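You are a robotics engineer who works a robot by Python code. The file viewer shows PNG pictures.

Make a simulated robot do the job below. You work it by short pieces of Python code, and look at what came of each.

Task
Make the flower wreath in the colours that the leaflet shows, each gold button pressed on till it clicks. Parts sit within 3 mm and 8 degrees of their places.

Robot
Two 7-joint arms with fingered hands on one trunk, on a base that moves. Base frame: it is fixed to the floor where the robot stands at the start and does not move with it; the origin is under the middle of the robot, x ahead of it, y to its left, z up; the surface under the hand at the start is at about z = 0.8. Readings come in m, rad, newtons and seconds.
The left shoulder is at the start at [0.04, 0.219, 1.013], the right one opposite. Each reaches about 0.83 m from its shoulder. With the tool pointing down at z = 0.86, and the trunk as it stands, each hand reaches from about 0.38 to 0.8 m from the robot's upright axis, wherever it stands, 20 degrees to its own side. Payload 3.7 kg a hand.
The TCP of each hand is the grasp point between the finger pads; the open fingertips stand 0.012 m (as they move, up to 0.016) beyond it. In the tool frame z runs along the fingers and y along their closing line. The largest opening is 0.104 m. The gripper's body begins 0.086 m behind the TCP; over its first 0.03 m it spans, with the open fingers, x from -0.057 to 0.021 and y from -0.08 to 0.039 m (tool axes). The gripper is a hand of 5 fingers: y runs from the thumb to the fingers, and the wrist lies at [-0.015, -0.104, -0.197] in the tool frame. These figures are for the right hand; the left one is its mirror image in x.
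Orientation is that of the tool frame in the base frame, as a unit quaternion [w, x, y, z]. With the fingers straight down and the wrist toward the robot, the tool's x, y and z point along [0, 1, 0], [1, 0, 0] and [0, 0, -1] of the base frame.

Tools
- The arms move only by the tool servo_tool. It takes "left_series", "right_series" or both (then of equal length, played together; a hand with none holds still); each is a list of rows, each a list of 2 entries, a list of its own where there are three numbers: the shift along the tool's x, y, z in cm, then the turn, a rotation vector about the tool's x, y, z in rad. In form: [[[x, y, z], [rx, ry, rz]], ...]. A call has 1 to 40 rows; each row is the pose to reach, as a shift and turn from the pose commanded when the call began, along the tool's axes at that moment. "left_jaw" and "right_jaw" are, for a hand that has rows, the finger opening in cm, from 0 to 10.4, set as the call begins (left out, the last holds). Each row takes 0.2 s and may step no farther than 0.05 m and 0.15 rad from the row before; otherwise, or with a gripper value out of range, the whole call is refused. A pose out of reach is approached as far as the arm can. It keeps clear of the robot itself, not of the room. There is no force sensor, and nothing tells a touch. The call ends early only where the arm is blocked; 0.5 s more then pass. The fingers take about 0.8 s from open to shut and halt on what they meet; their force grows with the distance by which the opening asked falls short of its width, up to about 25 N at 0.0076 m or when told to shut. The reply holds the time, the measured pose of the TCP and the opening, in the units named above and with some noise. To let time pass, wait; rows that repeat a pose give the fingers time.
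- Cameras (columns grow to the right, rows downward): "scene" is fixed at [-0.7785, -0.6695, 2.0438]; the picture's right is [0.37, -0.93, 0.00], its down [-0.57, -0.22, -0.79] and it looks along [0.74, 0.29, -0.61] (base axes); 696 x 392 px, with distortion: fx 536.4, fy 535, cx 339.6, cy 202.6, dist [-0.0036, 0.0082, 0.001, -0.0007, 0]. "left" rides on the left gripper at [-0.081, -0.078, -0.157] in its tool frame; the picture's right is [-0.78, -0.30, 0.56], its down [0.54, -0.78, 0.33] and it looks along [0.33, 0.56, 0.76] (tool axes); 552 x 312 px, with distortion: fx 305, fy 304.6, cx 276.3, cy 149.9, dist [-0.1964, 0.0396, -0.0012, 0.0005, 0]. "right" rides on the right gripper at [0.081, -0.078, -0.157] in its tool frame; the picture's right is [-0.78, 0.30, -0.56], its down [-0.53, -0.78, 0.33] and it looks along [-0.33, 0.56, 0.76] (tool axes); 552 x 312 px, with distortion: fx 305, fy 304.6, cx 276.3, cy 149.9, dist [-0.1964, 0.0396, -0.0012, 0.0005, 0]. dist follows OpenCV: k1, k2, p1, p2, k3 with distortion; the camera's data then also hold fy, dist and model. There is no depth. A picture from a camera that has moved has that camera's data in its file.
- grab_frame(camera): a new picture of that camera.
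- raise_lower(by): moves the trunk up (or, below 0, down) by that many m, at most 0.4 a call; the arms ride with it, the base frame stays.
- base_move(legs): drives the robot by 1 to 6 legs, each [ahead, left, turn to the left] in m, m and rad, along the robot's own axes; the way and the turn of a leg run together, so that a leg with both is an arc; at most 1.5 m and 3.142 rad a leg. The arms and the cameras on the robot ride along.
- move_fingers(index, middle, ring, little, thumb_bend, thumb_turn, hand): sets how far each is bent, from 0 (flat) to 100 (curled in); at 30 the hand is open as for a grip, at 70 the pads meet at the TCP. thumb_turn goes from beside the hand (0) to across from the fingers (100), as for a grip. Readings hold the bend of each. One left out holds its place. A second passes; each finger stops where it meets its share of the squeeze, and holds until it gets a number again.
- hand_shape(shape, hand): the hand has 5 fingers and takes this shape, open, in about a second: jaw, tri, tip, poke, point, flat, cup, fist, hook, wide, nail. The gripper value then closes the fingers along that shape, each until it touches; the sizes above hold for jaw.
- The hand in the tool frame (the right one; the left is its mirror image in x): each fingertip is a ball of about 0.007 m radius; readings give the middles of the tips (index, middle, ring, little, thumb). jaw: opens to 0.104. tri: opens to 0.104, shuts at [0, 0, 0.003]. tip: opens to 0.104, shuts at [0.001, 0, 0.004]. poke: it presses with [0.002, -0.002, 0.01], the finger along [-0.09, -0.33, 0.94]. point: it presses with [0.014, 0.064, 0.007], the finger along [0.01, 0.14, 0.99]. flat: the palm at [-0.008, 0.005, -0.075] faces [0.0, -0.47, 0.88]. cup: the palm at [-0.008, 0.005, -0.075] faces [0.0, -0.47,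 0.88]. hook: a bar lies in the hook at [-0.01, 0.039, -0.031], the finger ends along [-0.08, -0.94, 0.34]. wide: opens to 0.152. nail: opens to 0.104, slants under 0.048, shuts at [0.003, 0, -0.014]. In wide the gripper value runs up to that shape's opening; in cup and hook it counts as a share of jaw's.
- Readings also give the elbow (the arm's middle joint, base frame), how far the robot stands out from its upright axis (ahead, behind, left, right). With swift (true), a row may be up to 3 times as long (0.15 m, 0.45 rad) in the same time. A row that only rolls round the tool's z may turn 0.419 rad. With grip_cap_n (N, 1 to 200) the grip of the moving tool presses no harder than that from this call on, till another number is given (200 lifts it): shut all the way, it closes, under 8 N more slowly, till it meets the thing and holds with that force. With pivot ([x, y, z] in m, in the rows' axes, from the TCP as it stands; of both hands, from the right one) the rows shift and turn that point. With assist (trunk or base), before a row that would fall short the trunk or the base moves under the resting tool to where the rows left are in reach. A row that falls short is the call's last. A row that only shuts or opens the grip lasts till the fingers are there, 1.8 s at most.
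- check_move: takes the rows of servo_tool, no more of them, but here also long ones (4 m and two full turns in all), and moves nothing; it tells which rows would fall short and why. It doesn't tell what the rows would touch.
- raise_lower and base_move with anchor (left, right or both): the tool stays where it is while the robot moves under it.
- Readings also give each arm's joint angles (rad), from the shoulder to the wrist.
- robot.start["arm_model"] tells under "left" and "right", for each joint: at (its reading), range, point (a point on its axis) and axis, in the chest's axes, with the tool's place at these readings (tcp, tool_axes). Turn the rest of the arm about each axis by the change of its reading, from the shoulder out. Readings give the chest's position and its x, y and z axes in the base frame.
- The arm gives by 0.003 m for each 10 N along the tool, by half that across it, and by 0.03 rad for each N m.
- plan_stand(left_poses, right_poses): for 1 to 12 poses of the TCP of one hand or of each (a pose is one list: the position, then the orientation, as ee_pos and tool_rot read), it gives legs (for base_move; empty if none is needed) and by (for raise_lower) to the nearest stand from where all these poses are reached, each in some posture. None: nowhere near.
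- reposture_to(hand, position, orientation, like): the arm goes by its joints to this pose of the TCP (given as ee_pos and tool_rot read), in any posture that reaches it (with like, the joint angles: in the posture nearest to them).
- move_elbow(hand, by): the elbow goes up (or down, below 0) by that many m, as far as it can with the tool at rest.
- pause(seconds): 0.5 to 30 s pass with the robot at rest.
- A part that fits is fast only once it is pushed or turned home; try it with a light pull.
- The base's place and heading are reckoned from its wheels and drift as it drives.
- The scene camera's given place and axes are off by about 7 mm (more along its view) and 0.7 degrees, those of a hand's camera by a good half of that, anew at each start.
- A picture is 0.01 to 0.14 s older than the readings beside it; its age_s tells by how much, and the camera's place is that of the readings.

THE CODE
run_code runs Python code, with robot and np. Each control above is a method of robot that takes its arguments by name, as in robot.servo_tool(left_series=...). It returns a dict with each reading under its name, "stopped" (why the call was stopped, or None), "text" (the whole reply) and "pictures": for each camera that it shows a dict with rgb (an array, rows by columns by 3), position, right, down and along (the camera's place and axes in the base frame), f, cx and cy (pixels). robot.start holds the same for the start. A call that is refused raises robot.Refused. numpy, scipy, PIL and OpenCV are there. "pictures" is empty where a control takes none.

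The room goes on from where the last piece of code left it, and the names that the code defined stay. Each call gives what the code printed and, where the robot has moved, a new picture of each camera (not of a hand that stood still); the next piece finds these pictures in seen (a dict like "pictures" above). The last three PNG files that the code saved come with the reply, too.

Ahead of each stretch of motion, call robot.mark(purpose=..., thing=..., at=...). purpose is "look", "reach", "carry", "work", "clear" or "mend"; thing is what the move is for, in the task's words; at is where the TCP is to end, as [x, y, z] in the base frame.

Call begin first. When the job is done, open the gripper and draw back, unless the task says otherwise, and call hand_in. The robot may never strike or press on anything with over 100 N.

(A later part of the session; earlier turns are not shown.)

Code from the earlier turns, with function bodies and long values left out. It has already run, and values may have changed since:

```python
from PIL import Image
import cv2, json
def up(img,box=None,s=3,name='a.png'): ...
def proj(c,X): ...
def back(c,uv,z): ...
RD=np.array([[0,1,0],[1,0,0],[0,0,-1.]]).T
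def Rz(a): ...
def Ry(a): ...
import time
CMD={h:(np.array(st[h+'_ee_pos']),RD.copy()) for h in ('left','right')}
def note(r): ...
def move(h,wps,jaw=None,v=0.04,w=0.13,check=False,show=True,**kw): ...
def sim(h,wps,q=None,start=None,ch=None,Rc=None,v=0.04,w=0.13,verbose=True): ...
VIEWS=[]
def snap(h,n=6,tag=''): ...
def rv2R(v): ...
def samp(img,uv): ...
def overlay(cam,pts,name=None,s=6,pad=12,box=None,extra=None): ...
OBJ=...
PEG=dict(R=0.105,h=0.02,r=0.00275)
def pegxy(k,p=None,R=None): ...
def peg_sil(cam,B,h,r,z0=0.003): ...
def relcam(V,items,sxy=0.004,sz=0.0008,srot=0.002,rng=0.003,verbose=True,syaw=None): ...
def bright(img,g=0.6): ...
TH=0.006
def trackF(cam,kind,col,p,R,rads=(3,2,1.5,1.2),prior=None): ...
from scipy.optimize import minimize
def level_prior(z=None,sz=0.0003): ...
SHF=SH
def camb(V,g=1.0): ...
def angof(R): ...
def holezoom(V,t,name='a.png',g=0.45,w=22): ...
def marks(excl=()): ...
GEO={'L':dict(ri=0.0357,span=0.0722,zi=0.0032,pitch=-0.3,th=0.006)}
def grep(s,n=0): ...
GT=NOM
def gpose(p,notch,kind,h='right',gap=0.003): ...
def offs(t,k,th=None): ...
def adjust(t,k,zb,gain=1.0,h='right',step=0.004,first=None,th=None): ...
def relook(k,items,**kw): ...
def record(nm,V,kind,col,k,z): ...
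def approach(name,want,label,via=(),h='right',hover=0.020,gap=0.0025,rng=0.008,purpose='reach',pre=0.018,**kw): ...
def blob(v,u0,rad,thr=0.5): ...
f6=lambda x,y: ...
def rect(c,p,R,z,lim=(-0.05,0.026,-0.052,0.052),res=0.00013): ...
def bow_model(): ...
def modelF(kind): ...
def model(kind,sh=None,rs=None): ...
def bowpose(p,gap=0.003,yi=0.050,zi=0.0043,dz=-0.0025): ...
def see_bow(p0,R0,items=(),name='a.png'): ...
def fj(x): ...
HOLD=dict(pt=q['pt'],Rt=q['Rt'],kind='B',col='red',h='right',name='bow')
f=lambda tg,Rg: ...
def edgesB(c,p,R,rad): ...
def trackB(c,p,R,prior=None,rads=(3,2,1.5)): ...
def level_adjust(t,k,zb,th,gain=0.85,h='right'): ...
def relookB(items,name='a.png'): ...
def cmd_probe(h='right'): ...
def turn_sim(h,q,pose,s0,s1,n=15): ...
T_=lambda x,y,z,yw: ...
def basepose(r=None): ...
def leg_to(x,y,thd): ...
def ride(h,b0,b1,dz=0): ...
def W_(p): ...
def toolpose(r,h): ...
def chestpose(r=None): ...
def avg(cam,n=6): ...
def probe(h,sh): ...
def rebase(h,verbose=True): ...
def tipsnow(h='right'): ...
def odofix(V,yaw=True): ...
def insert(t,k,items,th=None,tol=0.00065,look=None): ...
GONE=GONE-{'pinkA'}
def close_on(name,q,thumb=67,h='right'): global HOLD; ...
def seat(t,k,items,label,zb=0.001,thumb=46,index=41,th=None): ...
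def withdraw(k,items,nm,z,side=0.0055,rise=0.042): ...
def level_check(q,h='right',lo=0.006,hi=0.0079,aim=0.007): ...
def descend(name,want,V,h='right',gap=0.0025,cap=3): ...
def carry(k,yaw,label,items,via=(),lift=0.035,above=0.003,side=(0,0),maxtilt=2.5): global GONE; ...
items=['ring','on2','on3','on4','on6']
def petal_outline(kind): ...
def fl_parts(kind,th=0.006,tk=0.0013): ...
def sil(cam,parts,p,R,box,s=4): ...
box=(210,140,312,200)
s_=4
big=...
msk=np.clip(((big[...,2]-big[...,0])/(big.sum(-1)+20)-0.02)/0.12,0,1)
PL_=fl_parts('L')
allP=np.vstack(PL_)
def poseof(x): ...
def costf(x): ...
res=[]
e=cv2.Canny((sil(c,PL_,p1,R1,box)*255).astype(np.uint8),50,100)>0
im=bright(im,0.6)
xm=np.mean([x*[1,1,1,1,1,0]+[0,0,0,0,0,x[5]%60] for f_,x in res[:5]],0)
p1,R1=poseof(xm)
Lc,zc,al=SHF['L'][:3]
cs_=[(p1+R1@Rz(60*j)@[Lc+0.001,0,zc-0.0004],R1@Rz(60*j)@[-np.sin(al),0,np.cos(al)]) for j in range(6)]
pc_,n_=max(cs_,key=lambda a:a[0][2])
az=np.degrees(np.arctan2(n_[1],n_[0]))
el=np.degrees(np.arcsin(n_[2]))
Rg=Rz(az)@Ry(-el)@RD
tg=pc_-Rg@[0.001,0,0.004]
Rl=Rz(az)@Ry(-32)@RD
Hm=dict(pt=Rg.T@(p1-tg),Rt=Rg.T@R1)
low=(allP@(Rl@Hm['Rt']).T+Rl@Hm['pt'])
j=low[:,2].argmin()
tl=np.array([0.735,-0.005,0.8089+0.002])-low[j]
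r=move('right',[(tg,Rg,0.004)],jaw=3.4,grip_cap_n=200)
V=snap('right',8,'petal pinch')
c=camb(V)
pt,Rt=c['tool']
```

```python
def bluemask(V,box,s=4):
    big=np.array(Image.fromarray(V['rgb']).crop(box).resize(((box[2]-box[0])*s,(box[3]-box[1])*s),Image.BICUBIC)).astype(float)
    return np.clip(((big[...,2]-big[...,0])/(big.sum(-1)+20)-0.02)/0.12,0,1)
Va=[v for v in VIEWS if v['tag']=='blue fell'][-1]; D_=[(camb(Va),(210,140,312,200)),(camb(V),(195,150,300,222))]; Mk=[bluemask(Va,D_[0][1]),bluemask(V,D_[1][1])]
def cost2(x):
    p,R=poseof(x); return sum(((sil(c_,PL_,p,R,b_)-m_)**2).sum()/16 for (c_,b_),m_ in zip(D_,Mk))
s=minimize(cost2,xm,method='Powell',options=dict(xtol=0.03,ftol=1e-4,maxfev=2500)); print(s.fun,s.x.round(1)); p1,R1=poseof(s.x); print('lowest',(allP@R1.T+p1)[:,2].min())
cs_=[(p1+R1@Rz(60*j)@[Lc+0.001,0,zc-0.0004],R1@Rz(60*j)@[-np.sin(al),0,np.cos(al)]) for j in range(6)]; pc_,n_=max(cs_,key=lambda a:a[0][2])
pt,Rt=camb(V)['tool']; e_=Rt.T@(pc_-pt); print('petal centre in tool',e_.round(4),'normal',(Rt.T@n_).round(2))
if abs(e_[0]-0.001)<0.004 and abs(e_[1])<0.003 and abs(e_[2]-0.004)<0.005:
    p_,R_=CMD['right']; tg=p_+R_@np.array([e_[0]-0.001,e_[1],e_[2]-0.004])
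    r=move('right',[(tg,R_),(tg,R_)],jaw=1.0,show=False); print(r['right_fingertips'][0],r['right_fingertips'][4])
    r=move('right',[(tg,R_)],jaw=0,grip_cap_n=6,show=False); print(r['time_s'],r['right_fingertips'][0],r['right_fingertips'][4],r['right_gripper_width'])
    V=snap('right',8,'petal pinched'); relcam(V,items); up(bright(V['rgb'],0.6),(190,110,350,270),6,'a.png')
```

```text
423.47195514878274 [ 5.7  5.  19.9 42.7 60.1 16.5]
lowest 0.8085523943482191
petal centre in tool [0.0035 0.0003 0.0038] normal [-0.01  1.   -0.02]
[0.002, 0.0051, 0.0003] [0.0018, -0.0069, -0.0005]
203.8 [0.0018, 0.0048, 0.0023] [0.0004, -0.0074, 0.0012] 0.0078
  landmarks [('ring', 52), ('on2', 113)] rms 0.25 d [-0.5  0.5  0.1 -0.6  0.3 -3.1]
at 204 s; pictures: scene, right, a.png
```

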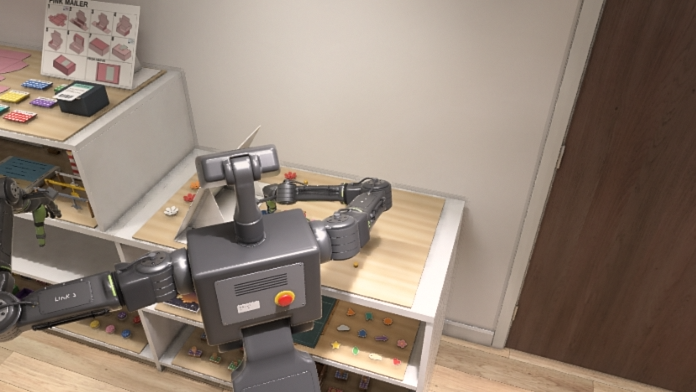

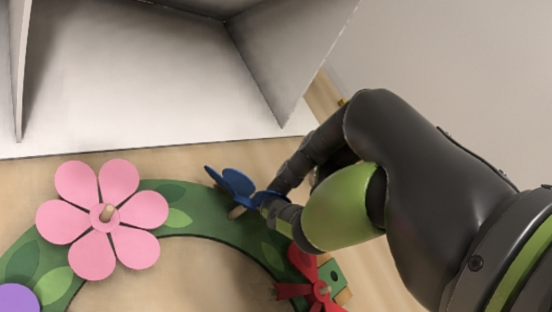

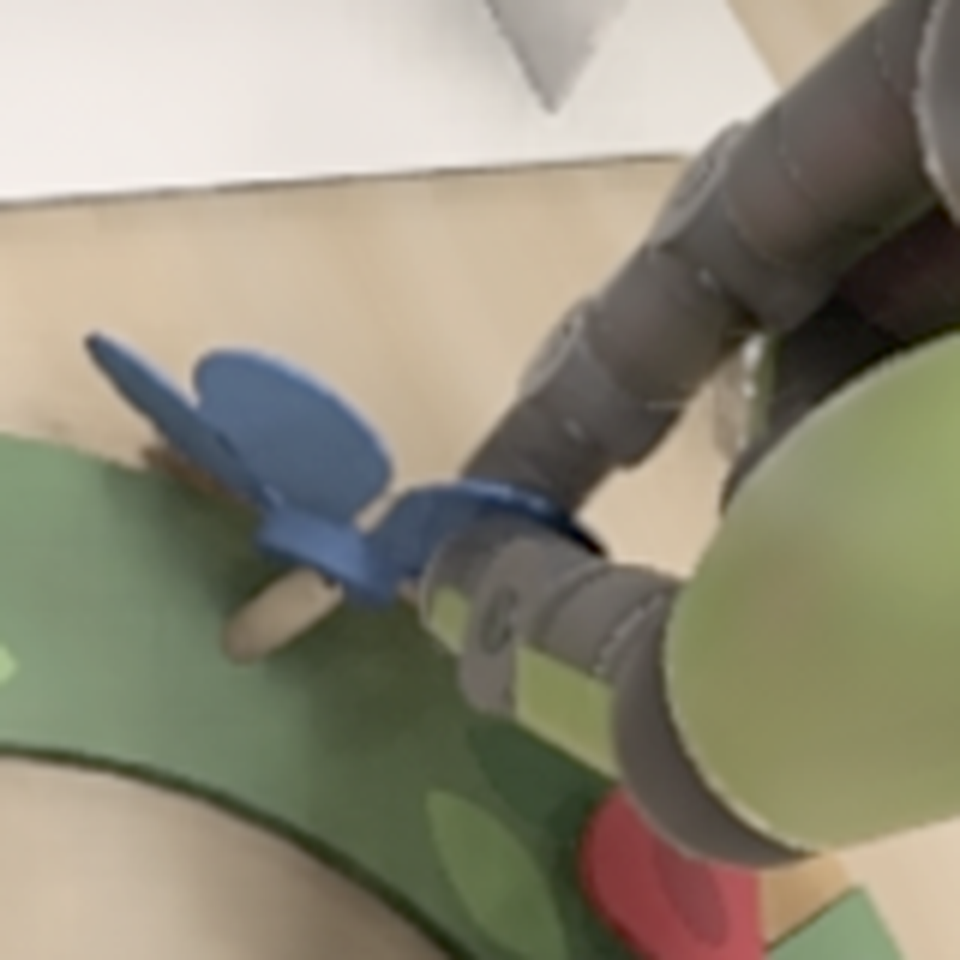

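```python
p_,R_=CMD['right']; u_=Rz(45)[:,0]; pt,Rt=camb(V)['tool']; Hm=dict(pt=Rt.T@(p1-pt),Rt=Rt.T@R1)
r=move('right',[(p_+u_*0.003+[0,0,0.005],R_),(p_+u_*0.005+[0,0,0.02],R_,0.015),(p_+u_*0.005+[0.01,-0.005,0.045],R_,0.03)],show=False)
V=snap('right',8,'hanging'); relcam(V,items); c=camb(V); pt,Rt=c['tool']; bx=(195,140,300,225); m_=bluemask(V,bx)
big=np.array(Image.fromarray(V['rgb']).crop(bx).resize(((bx[2]-bx[0])*4,(bx[3]-bx[1])*4),Image.BICUBIC))
care=np.ones_like(m_); cv2.fillPoly(care,[np.array([[(260-195)*4,(186-140)*4],[(270-195)*4,(184-140)*4],[420,(184-140)*4],[420,340],[(258-195)*4,340]])],0)
pin=Hm['Rt'].T@(np.array([0.001,-0.001,0.002])-Hm['pt'])
def pose3(x): 
    R=Rt@rv2R(np.radians(x[3:]))@Hm['Rt']; return pt+Rt@(np.array([0.001,-0.001,0.002])+x[:3]/1000)-R@pin,R
s=minimize(lambda x:(((sil(c,PL_,*pose3(x),bx)-m_)*care)**2).sum()/16+(x[:3]**2).sum()*2,np.zeros(6),method='Powell',options=dict(xtol=0.05,ftol=1e-4,maxfev=2000)); print(s.fun,s.x.round(1))
p2,R2=pose3(s.x); Hm=dict(pt=Rt.T@(p2-pt),Rt=Rt.T@R2); print('axis',R2[:,2].round(2),'lowest',(allP@R2.T+p2)[:,2].min())
overlay(camb(V,0.6),np.vstack([X[:19] for X in PL_[:6]])@R2.T+p2,'a.png',6,box=(185,110,345,270));
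```

```text
landmarks [('ring', 49), ('on2', 114)] rms 0.22 d [-0.4  0.1 -0.9 -0.6 -0.1 -2.7]
77.28076164552846 [-0.2  0.3 -0.1  1.6 -1.1 -7.1]
axis [0.56 0.68 0.47] lowest 0.8513152678956454
at 205 s; pictures: scene, right, a.png
```

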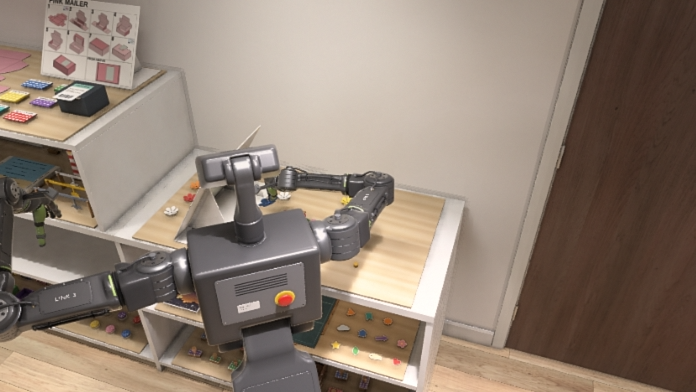

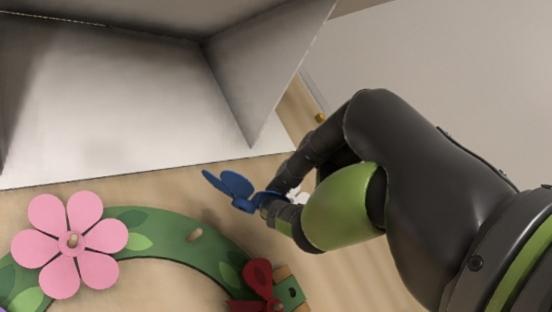

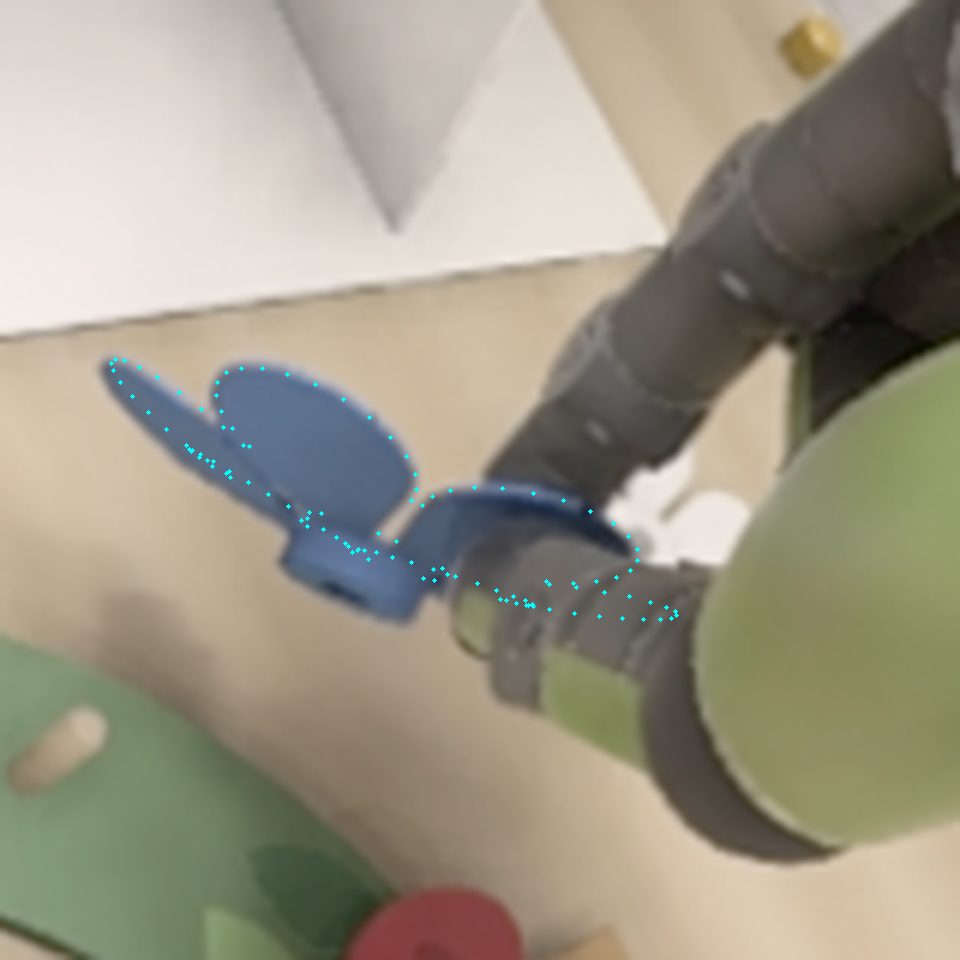

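```python
Rl=Rz(44)@Ry(-34)@RD; low=(allP@(Rl@Hm['Rt']).T+Rl@Hm['pt']); j=low[:,2].argmin()
tl=np.array([0.735,0.005,0.8089+0.0012])-low[j]; print(tl,(Rl@Hm['Rt'])[:,2])
W=[(tl+[-0.01,0.01,0.05],Rl,0.04),(tl+[0,0,0.015],Rl,0.02),(tl,Rl,0.007)]
qq,e,w=sim('right',W); ck=move('right',W,check=True)
if 'every row is in reach' in ck['text'] and w['table']>0.03:
    robot.mark(purpose='mend',thing='large blue flower',at=tl.tolist())
    r=move('right',W)
    V=snap('right',6,'laying'); up(bright(V['rgb'],0.6),(185,110,345,270),5,'b.png')
    u_=Rz(44)[:,0]; r=move('right',[(tl,Rl),(tl-u_*0.004,Rl),(tl-u_*0.012+[0,0,0.004],Rl),(tl-u_*0.014+[0,0,0.02],Rl)],jaw=7,grip_cap_n=200)
    time.sleep(0.5); V=snap('right',6,'laid'); up(bright(V['rgb'],0.7),None,2.5,'a.png')
```

```text
[ 0.70990918 -0.03877912  0.8552271 ] [0.4507868  0.51744199 0.72735483]
right err 0.0001 {'leaf': 0.165, 'wall': 0.159, 'box': 0.524, 'body': 0.167, 'table': 0.072, 'cam': 0.059} q [ 0.84  1.09 -1.22  1.52 -0.23 -0.33  1.59] elbow [ 0.439 -0.425  1.059]
11 rows; every row is in reach
right fingertips at the last pose, as now bent (base frame): [[0.713, -0.04, 0.855], [0.692, -0.076, 0.902], [0.698, -0.092, 0.907], [0.704, -0.102, 0.91], [0.706, -0.048, 0.849]]
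t 207.6 stopped None base [0.0013, -0.1596, 0.678] chest [0.0004, -0.1539, 1.1623]
  right [ 0.70968483 -0.04113022  0.8545    ] err mm [-0.2 -2.4 -0.7] rot err [-0.002  0.001  0.002] w 0.0066 elbow [0.438, -0.4326, 1.0586] q [0.84, 1.091, -1.22, 1.527, -0.223, -0.326, 1.588]
t 210.0 stopped None base [0.0013, -0.1596, 0.678] chest [0.0, -0.1541, 1.1624]
  right [ 0.69861163 -0.04906775  0.8757    ] err mm [-1.2 -0.6  0.5] rot err [-0.002  0.     0.   ] w 0.0693 elbow [0.435, -0.4463, 1.0735] q [0.867, 1.159, -1.241, 1.625, -0.155, -0.363, 1.553]
at 210 s; pictures: scene, right, b.png, a.png
```

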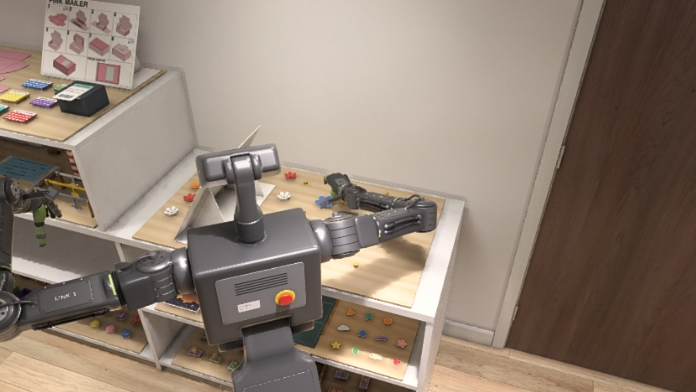

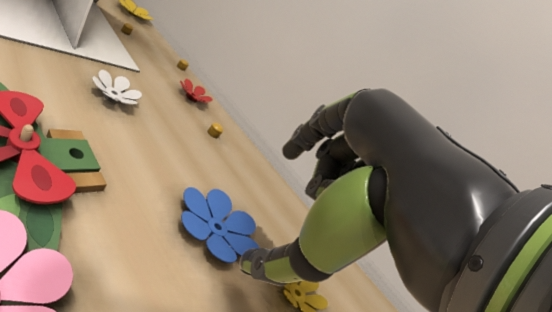

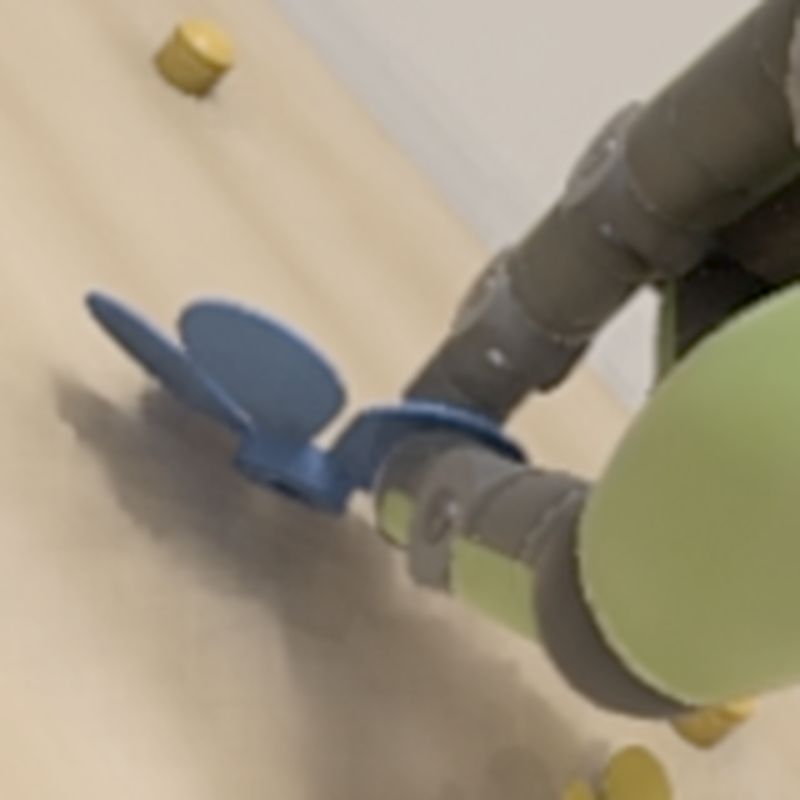

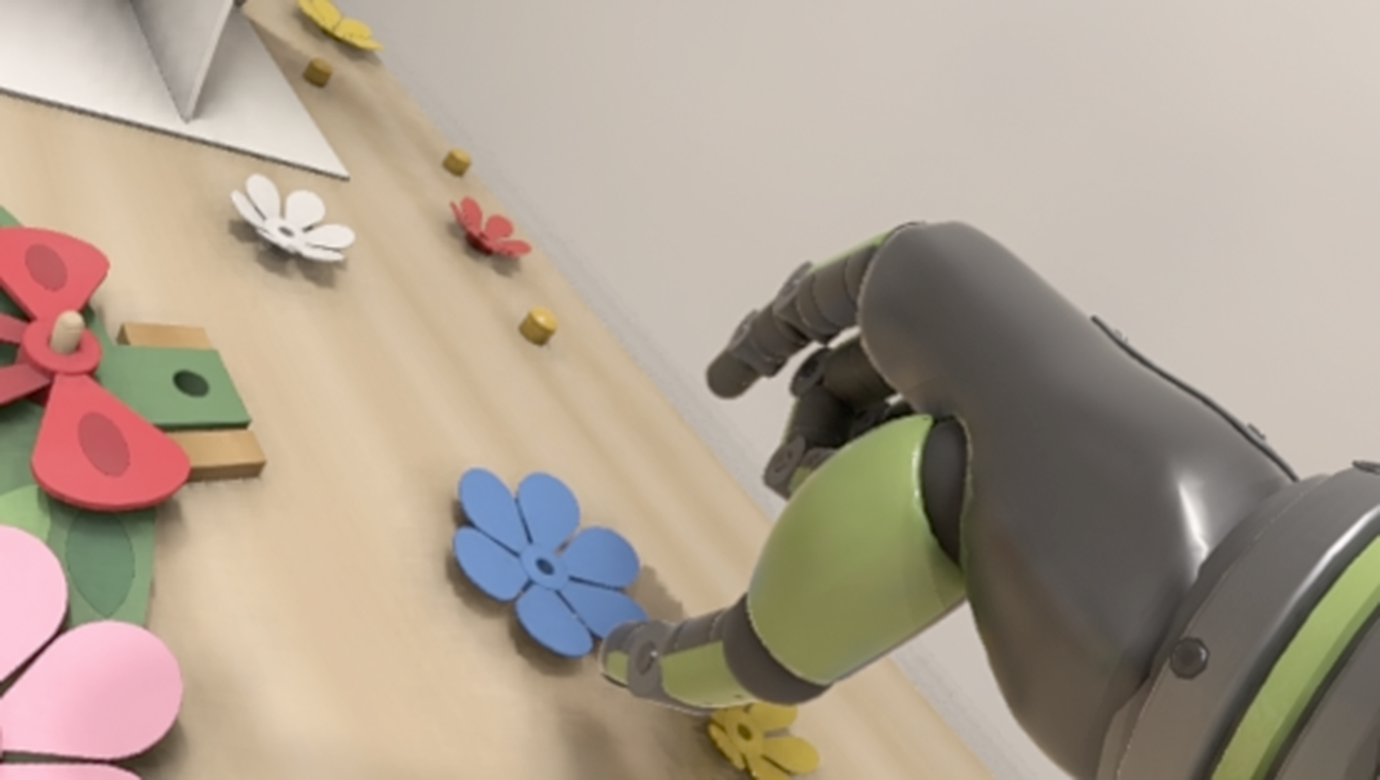

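```python
c=camb(V); relcam(V,['ring','whA','redA','on6']); c=camb(V); P_=back(c,blob(V,[217.5,226],3.5),0.8149); print(P_)
bs=None
for a0 in range(0,60,10):
    q=trackF(c,'L','blue',P_,Rz(a0),rads=(5,3,2,1.5),prior=level_prior(0.8149,0.0002))
    if q and (bs is None or q['ok'].sum()/(0.2+q['rms'])>bs['ok'].sum()/(0.2+bs['rms'])): bs=q
print(bs['p'].round(4),angof(bs['R']),bs['rms'],bs['ok'].sum())
OBJ['blueA'][2]=np.r_[bs['p'][:2],0.8149,np.radians(angof(bs['R']))]; GONE=GONE-{'blueA'}
GT['L']=(np.array([0.0058,0.040,0.0043]),np.array([0.0,-0.031,0.0028])); GEO['L'].update(zi=0.0026,pitch=0.0,win=(0.0058,0.0076,0.0067))
robot.mark(purpose='mend',thing='large blue flower',at=[P_[0]-0.003,P_[1]-0.003,0.8217])
r=note(robot.move_fingers(hand='right',index=45,middle=100,ring=100,little=100,thumb_bend=44,thumb_turn=100)); print(r['time_s'],r['right_bend'],r['right_fingertips'])
V,q=approach('blueA',35,'large blue flower',pre=0.025,purpose='mend')
```

```text
landmarks [('ring', 13), ('whA', 64), ('redA', 46), ('on6', 27)] rms 0.29 d [-0.9  0.2 -0.4  0.1 -1.6 -1.1]
[ 0.70771893 -0.0268419   0.8149    ]
[ 0.7074 -0.027   0.8149] 51.570161595739236 0.2548088689088309 110
210.9 [45.0, 100.0, 100.0, 100.0, 43.0, 100.0] [[0.0063, 0.0397, 0.0042], [-0.0085, -0.0067, -0.0589], [-0.0248, -0.0101, -0.062], [-0.0363, -0.0087, -0.0673], [0.0001, -0.0419, 0.0027]]
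right err 0.0001 {'leaf': 0.204, 'wall': 0.149, 'box': 0.591, 'body': 0.165, 'table': 0.105, 'cam': 0.059} q [ 1.28  0.82 -1.58  1.27  0.85 -0.94  1.13] elbow [ 0.478 -0.325  1.098]
t 212.9 stopped None base [0.0013, -0.1596, 0.678] chest [0.0014, -0.1535, 1.1617]
  right [ 0.7072493 -0.0306384  0.8414   ] err mm [ 0.9 -0.4 -0.4] rot err [-0.005  0.004 -0.001] w 0.0671 elbow [0.483, -0.3355, 1.102] q [1.304, 0.845, -1.538, 1.316, 0.862, -1.0, 1.096]
   blueA [ 0.708  -0.0262  0.8149] 51.6 rms 0.28 114 d [-1.3 -0.4 -0.8 -1.4  0.3  0.3] tips [(0.038, 29.9, 0.0226), (0.0439, 29.6, 0.0244)]
  tips [[0.0057, 0.0402, 0.0039], [-0.0105, -0.0065, -0.0581], [0.0001, -0.0419, 0.0029]]
  free fit [-0.1  0.   0.1]
  at [ 0.7076 -0.0262  0.8156] axis [ 0.004 -0.002  1.   ] ang 51.7 rms 0.25 103 in tool [0.0032 0.001  0.0058] 
  tips [[0.0067, 0.0404, 0.0039], [0.0001, -0.0419, 0.0029]] r,z [[0.0396, 0.002], [0.043, 0.003]]
  hub depth in the tool 0.0058
at 214 s; pictures: scene, right, a.png
```

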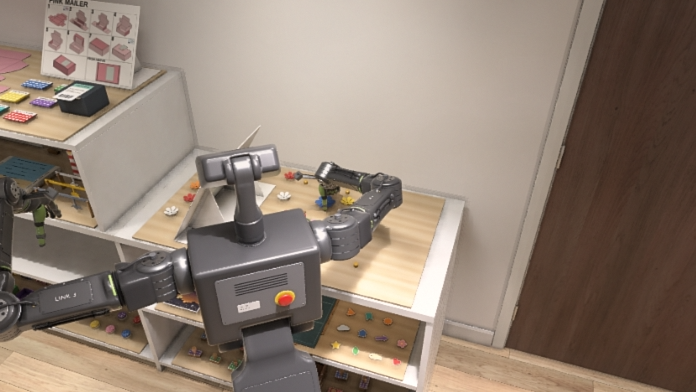

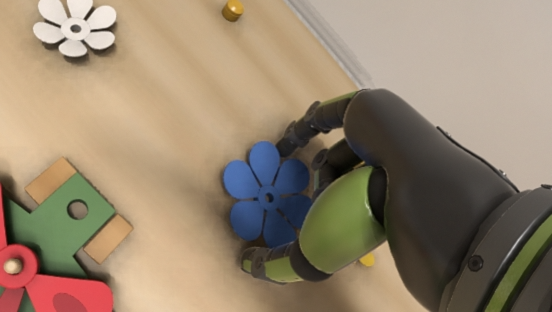

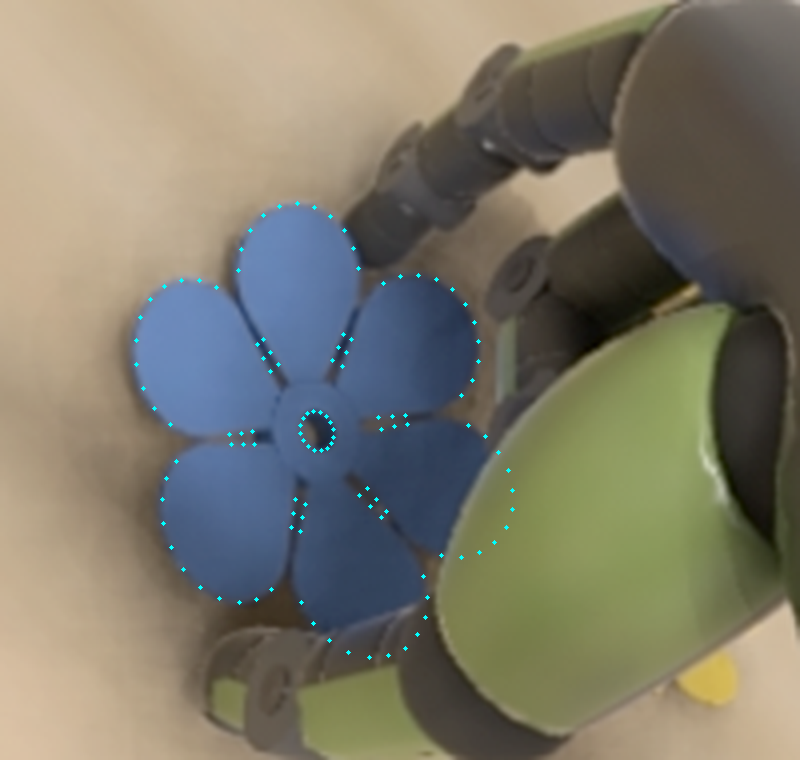

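```python
V,q=close_on('blueA',q,thumb=64)
```

```text
at [ 0.7136 -0.0258  0.8152] axis [-0.018  0.017  1.   ] ang 53.2 rms 0.28 95 in tool [0.0021 0.0067 0.006 ] 
  tips [[0.0064, 0.0414, 0.0039], [-0.0014, -0.0299, 0.0029]] r,z [[0.035, 0.0017], [0.0367, 0.0037]]
  span 0.0717
at 215 s; pictures: scene, right, a.png
```

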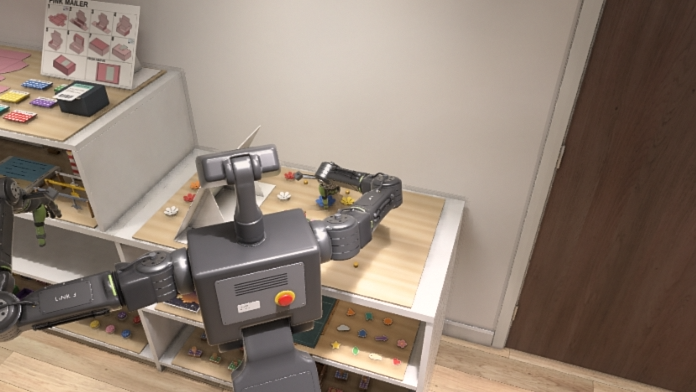

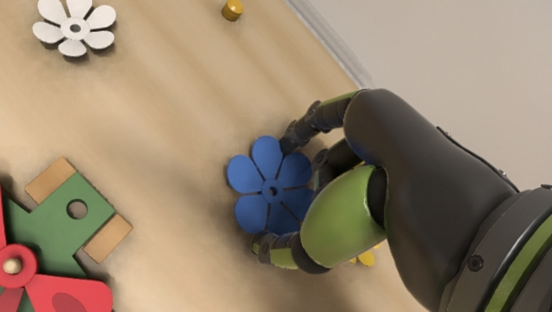

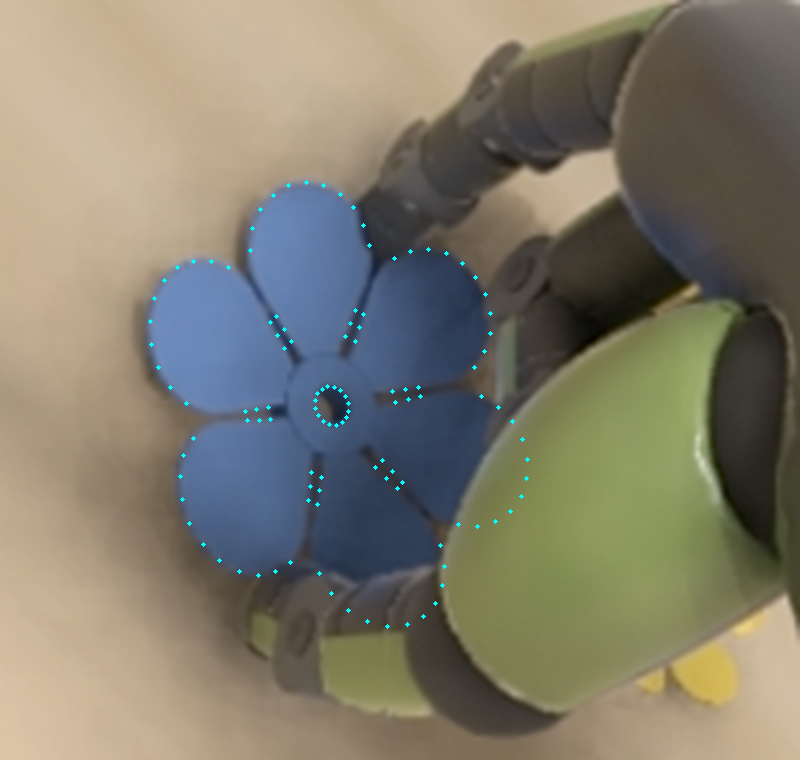

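```python
k=1; items=['ring','on2','on3','on4','on6']
V,t=carry(k,27,'large blue flower',items,lift=0.03)
if t is not None and t['dtilt']<2.5: V,t=insert(t,k,items)
```

```text
right err 0.0 {'leaf': 0.075, 'wall': 0.147, 'box': 0.458, 'body': 0.13, 'table': 0.112, 'cam': 0.059} q [ 1.3   0.52 -1.61  1.5   0.71 -1.22  1.42] elbow [ 0.47  -0.229  1.085]
  at [ 0.7071 -0.0187  0.8474] axis [-0.039 -0.006  0.999] ang 52.9 rms 0.3 95 in tool [0.0031 0.0071 0.0055] 
  tips [[0.0071, 0.0406, 0.0039], [-0.0012, -0.0288, 0.0039]] r,z [[0.0338, 0.0003], [0.036, 0.003]]
  tilt change 1.6
t 218.5 stopped None base [0.0013, -0.1596, 0.678] chest [0.0004, -0.1529, 1.1605]
  right [0.53444564 0.11787756 0.8529    ] err mm [-1.  -1.  -0.2] rot err [ 0.003  0.004 -0.002] w 0.0549 elbow [0.4715, -0.2348, 1.0968] q [1.351, 0.527, -1.588, 1.532, 0.784, -1.271, 1.381]
  landmarks [('ring', 38), ('on2', 106)] rms 0.24 d [-0.7 -0.   0.2 -0.7 -0.8 -1.7]
  hub-peg [-0.65 -0.76 29.04] bottom [-0.6  -0.76 23.04] rigid [-0.99 -0.77 29.36] axis [-0.009  0.001  1.   ] rms 0.32 95 tips [(0.0349, 31.7, -0.0005), (0.0357, 31.2, 0.0031)]
   in-hand shift mm [-0.14  0.32  0.3 ] tilt change 0.57 ang 62.0
  landmarks [('ring', 37), ('on2', 106)] rms 0.26 d [-1.2 -0.2 -0.2 -0.7 -1.  -2.3]
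  hub-peg [ 0.27 -0.2  26.9 ] bottom [ 0.33 -0.22 20.9 ] rigid [ 0.23 -0.19 26.92] axis [-0.009  0.003  1.   ] rms 0.33 95 tips [(0.0354, 31.5, 0.0), (0.0352, 31.5, 0.0036)]
   in-hand shift mm [-0.03  0.04  0.02] tilt change 0.15 ang 61.9
  landmarks [('ring', 38), ('on2', 104)] rms 0.25 d [-0.5 -0.4  0.1 -0.8 -1.  -1.4]
  hub-peg [ 0.17  0.28 26.74] bottom [ 0.15  0.38 20.75] rigid [ 0.54  0.1  25.  ] axis [ 0.003 -0.018  1.   ] rms 0.36 91 tips [(0.0352, 31.8, -0.0021), (0.0354, 31.1, 0.0015)]
   in-hand shift mm [ 0.33 -0.33 -1.74] tilt change 1.42 ang 61.8
STOP: shifted in the fingers
at 220 s; pictures: scene, right, a.png
```

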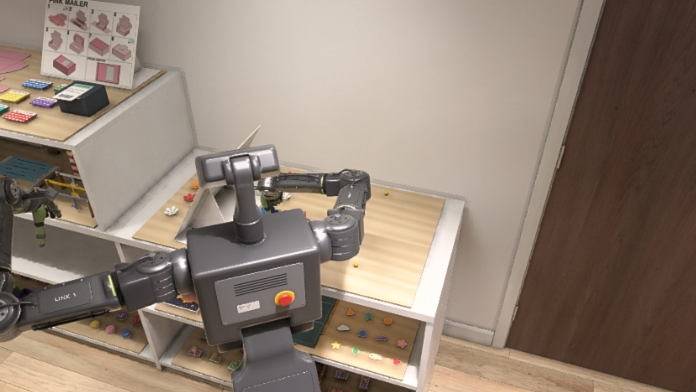

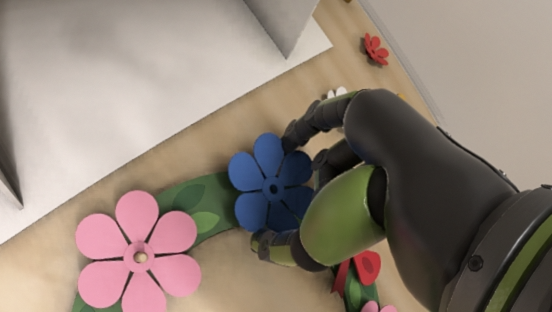

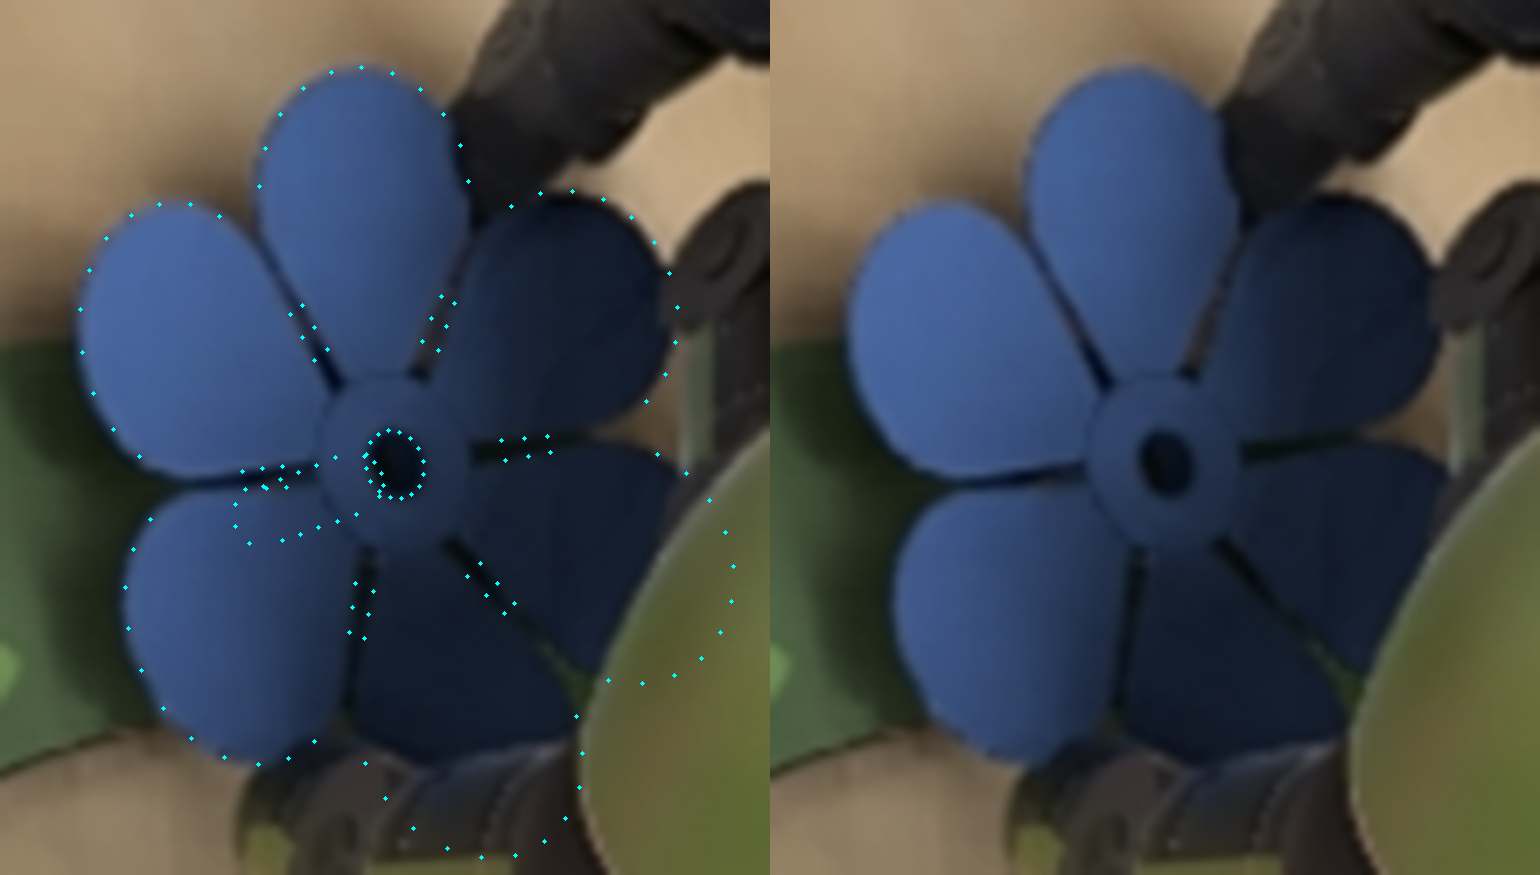

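```python
def pegedges(c,B,rad=2.0,top=True):
    X,T=peg_sil(c,B,PEG['h'],0.003,z0=0.004); X,T=X[:15],T[:15]
    u=proj(c,X); t_=proj(c,X+T*1e-4)-u; t_/=np.linalg.norm(t_,axis=1)[:,None]; n=np.c_[-t_[:,1],t_[:,0]]
    ctr=proj(c,B+[0,0,PEG['h']*0.6]); n*=np.sign(((u-ctr)*n).sum(1))[:,None]
    s=np.arange(-rad-1,rad+1.01,0.125); Pp=samp(c['rgb'],u[:,None]+n[:,None]*s[None,:,None]); sig=Pp[...,0]-0.8*Pp[...,1]
    g=np.zeros_like(sig); g[:,4:-4]=sig[:,:-8]-sig[:,8:]; j=g[:,8:-8].argmax(1)+8; I=np.arange(len(X)); gm=g[I,j]
    w=np.clip(g-0.5*gm[:,None],0,None)*(np.abs(np.arange(len(s))[None]-j[:,None])<=8); off=(w*s).sum(1)/(w.sum(1)+1e-9)
    return X,u+n*off[:,None],n,(gm>3)&(j>8)&(j<len(s)-9),off
ims=[]
for v in VIEWS:
    if v['h']!='right' or 'd' not in v or v['id']<100: continue
    if v['tag'] in ('hanging','blue fell','petal pinch','placed6','bow done','after turn','bow released'):
        c=camb(v); X,e,n,ok,off=pegedges(c,pegxy(1)); vd=pegxy(1)[:2]-c['position'][:2]; vd/=np.linalg.norm(vd); dist=np.linalg.norm(pegxy(1)-c['position'])
        print(v['id'],v['tag'],'view dir',vd.round(2),'left',off[:5][ok[:5]].round(2),'right',off[5:10][ok[5:10]].round(2),'top',off[10:][ok[10:]].round(2),'mm/px',round(dist/305*1000,2))
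        u=proj(c,pegxy(1)+[0,0,0.01]).round().astype(int); ims.append(overlay(camb(v,0.6),peg_sil(c,pegxy(1),PEG['h'],0.003)[0],None,9,box=(u[0]-20,u[1]-20,u[0]+20,u[1]+20)))
ims=ims[-8:]
while len(ims)%4: ims.append(0*ims[0])
Image.fromarray(np.vstack([np.hstack(ims[i:i+4]) for i in range(0,len(ims),4)])).save('a.png')
Image.fromarray(holezoom(V,t,None,g=0.35)).save('b.png')
```

```text
114 after turn view dir [0.11 0.99] left [0.37 0.41 0.35 0.43 0.4 ] right [-1.24 -1.09 -1.24 -1.09 -1.15] top [-0.69] mm/px 0.93
115 after turn view dir [0.11 0.99] left [0.46 0.41 0.3  0.31 0.45] right [-1.15 -1.14 -1.12 -1.09 -1.04] top [-0.27] mm/px 0.93
123 bow released view dir [0.06 1.  ] left [0.63 0.72 0.58 0.55 0.55] right [-1.72 -1.47 -1.34 -1.1  -1.53] top [] mm/px 0.85
124 bow done view dir [0.25 0.97] left [0.52 0.43 0.43 0.63 0.59] right [-1.5  -0.92 -0.67 -0.75 -1.28] top [-1.11 -1.02 -0.85 -0.49 -0.13] mm/px 0.93
141 placed6 view dir [0.62 0.78] left [ 0.45 -0.24  0.29  0.42  0.48] right [-0.67 -0.68 -0.58 -0.86 -0.46] top [-1.44 -0.54] mm/px 0.94
148 blue fell view dir [ 0.98 -0.22] left [ 0.35  0.22  0.16 -0.44] right [0.2  0.34 0.17 0.27 0.12] top [] mm/px 0.76
149 petal pinch view dir [0.95 0.3 ] left [0.7  0.79 0.52 0.51 0.53] right [-0.52 -0.55 -0.46 -0.43 -0.44] top [-0.49 -1.81 -1.37] mm/px 0.76
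151 hanging view dir [0.95 0.32] left [0.12 0.23 0.44 0.67 0.41] right [-0.89 -0.71 -0.61 -0.48 -0.7 ] top [-0.94 -1.01 -0.86 -0.65 -0.19] mm/px 0.86
at 220 s; pictures: a.png, b.png
```

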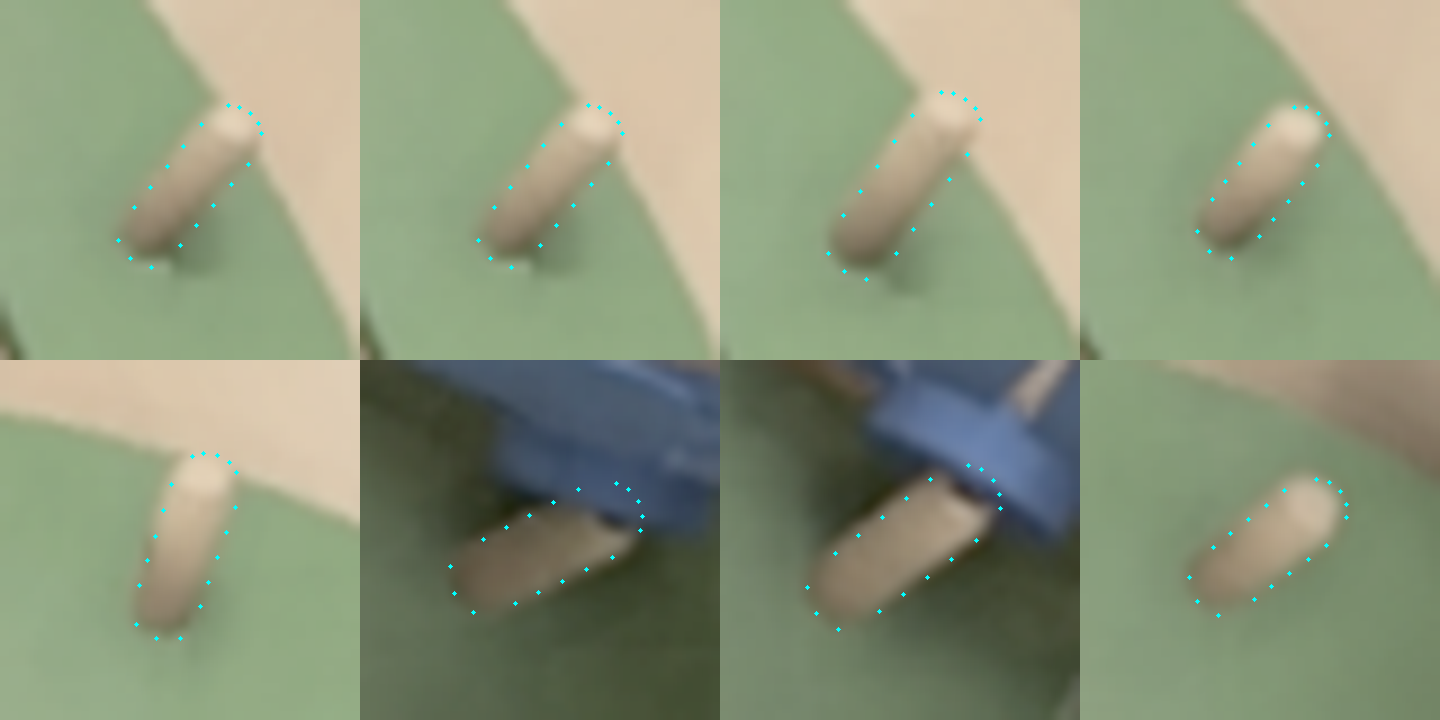

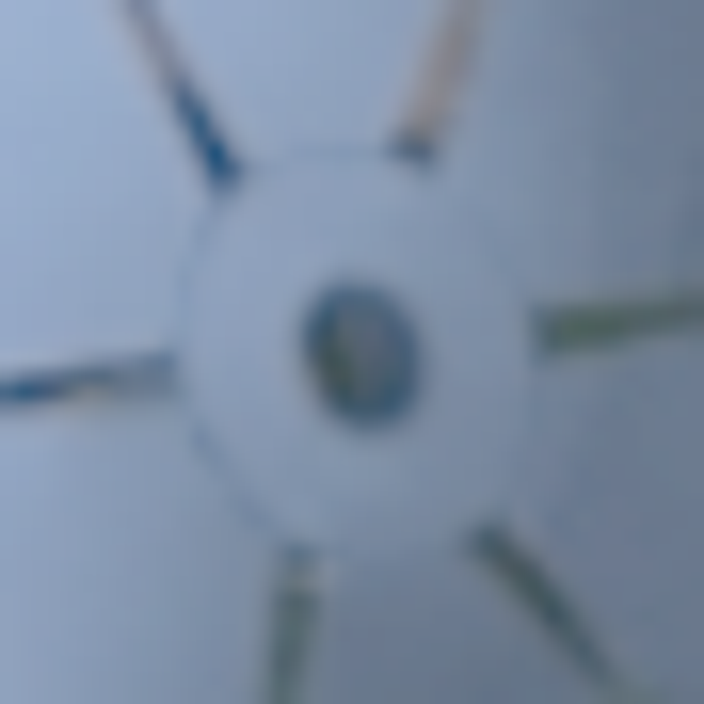

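```python
_pegxy0=pegxy
PO={0:(-0.25,0.3),1:(-0.65,0.2),2:(-0.2,-0.05),3:(-0.25,0.0),4:(-0.3,0.0),5:(-0.4,0.2),6:(-0.55,0.35)}
def pegxy(k): return _pegxy0(k)+np.r_[PO[k],0]/1000
HOLD.update(pt=t['pt'],Rt=t['Rt']); o=offs(t,1); p_,R_=CMD['right']; print(o*1000,(t['tool'][0]-p_)*1000)
r=move('right',[(p_+[-0.0006,-0.0001,0.0002],R_),(p_+[-0.0011,-0.0002,-0.0002],R_),(p_+[-0.001,-0.0002,-0.0008],R_)],show=False); V,t=relook(1,items); print((t['tool'][0]-CMD['right'][0])*1000)
```

```text
[ 0.79977356  0.18304233 20.74539586] [-0.17428371 -0.62051978  0.55850332]
  landmarks [('ring', 38), ('on2', 105)] rms 0.27 d [-1.1 -0.4  0.  -0.6 -0.9 -2. ]
  hub-peg [ 0.44  0.13 26.49] bottom [ 0.83  0.21 20.5 ] rigid [-0.41  0.03 25.69] axis [-0.066 -0.014  0.998] rms 0.33 89 tips [(0.0327, 31.6, -0.005), (0.0343, 31.5, 0.0033)]
   in-hand shift mm [-0.29  0.77 -0.82] tilt change 3.97 ang 62.1
[-0.39243858 -0.47093802  0.31235004]
at 221 s; pictures: scene, a.png
```

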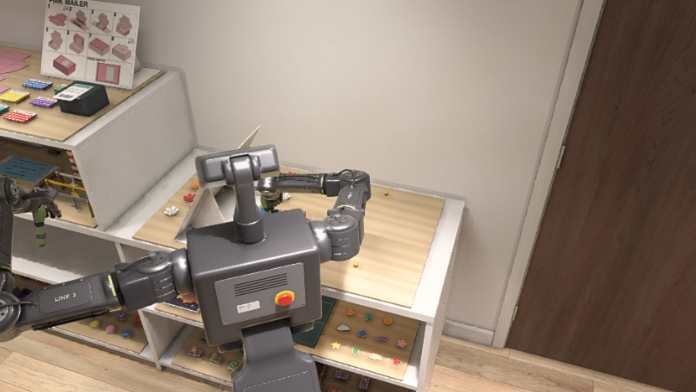

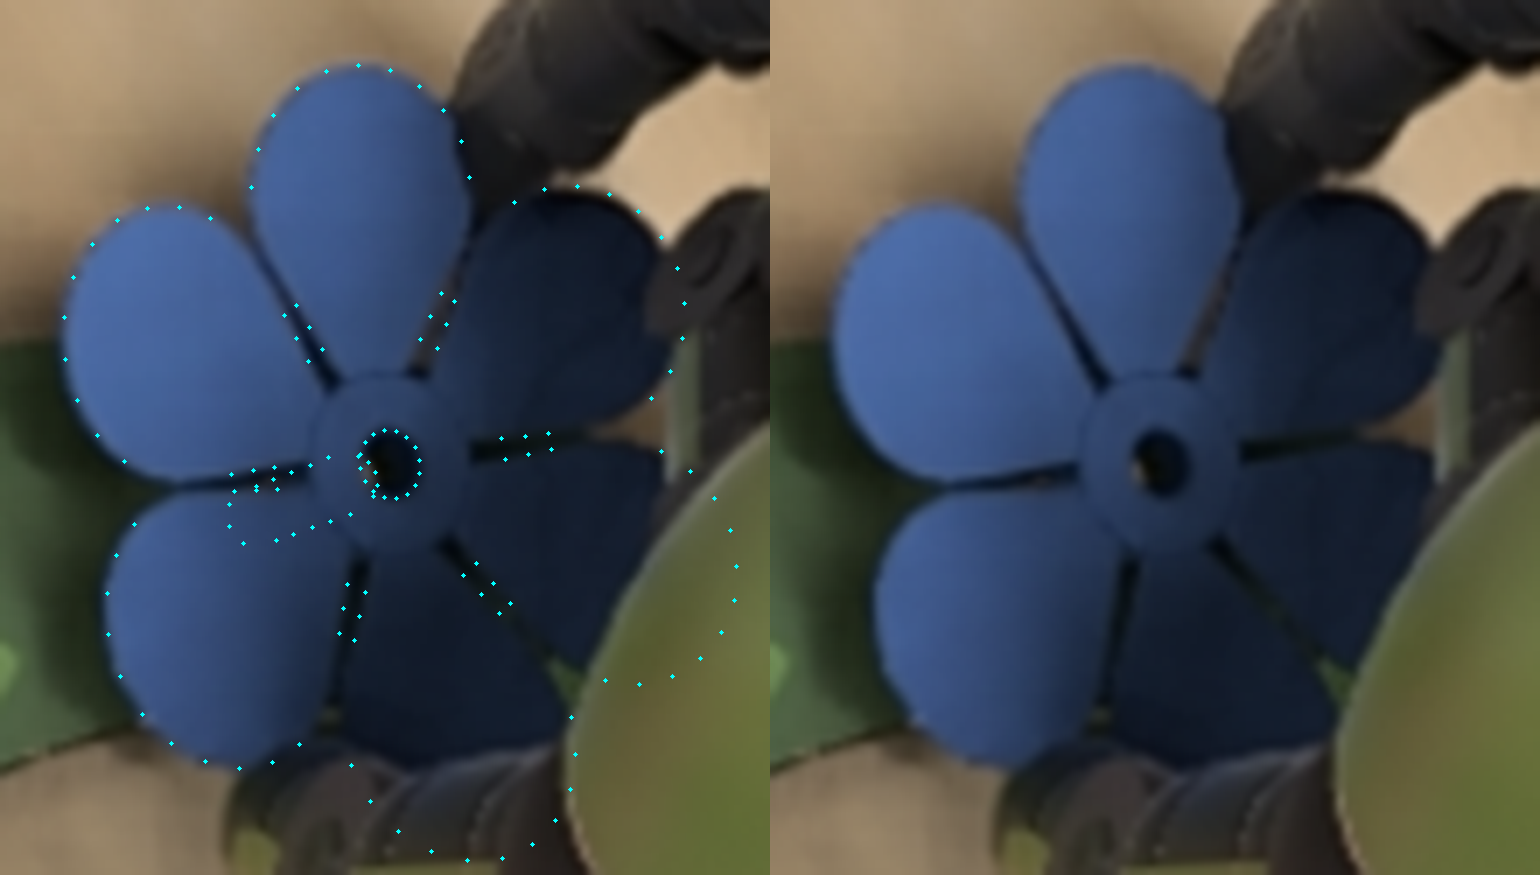

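```python
HOLD.update(pt=t['pt'],Rt=t['Rt'])
robot.mark(purpose='mend',thing='large blue flower',at=(CMD['right'][0]+[0,0,0.002]).tolist())
a=t['R'][:,2]*[0.75,0.75,1]; dR=rv2R(np.cross(a,[0,0,1.])); o=offs(t,1); p_,R_=CMD['right']; pt,Rt=t['tool']; bot=t['p']-TH*t['R'][:,2]
d=np.r_[-0.6*o[:2],0.0026]+(dR-np.eye(3))@(pt-bot)
r=move('right',[(p_+[0,0,0.002],R_),(p_+d,dR@R_)],show=False); V,t=relook(1,items); print((t['tool'][0]-CMD['right'][0])*1000)
```

```text
landmarks [('ring', 38), ('on2', 105)] rms 0.28 d [-0.4 -0.8 -0.1 -0.8 -1.1 -2.5]
  hub-peg [ 0.26  0.24 28.91] bottom [ 0.37  0.31 22.91] rigid [ 0.19  0.14 28.99] axis [-0.018 -0.012  1.   ] rms 0.32 93 tips [(0.0322, 32.8, -0.0049), (0.0348, 30.4, 0.0038)]
   in-hand shift mm [0.05 0.11 0.08] tilt change 0.49 ang 62.0
[-0.45301078 -0.39200518  0.18479416]
at 221 s; pictures: scene, a.png
```

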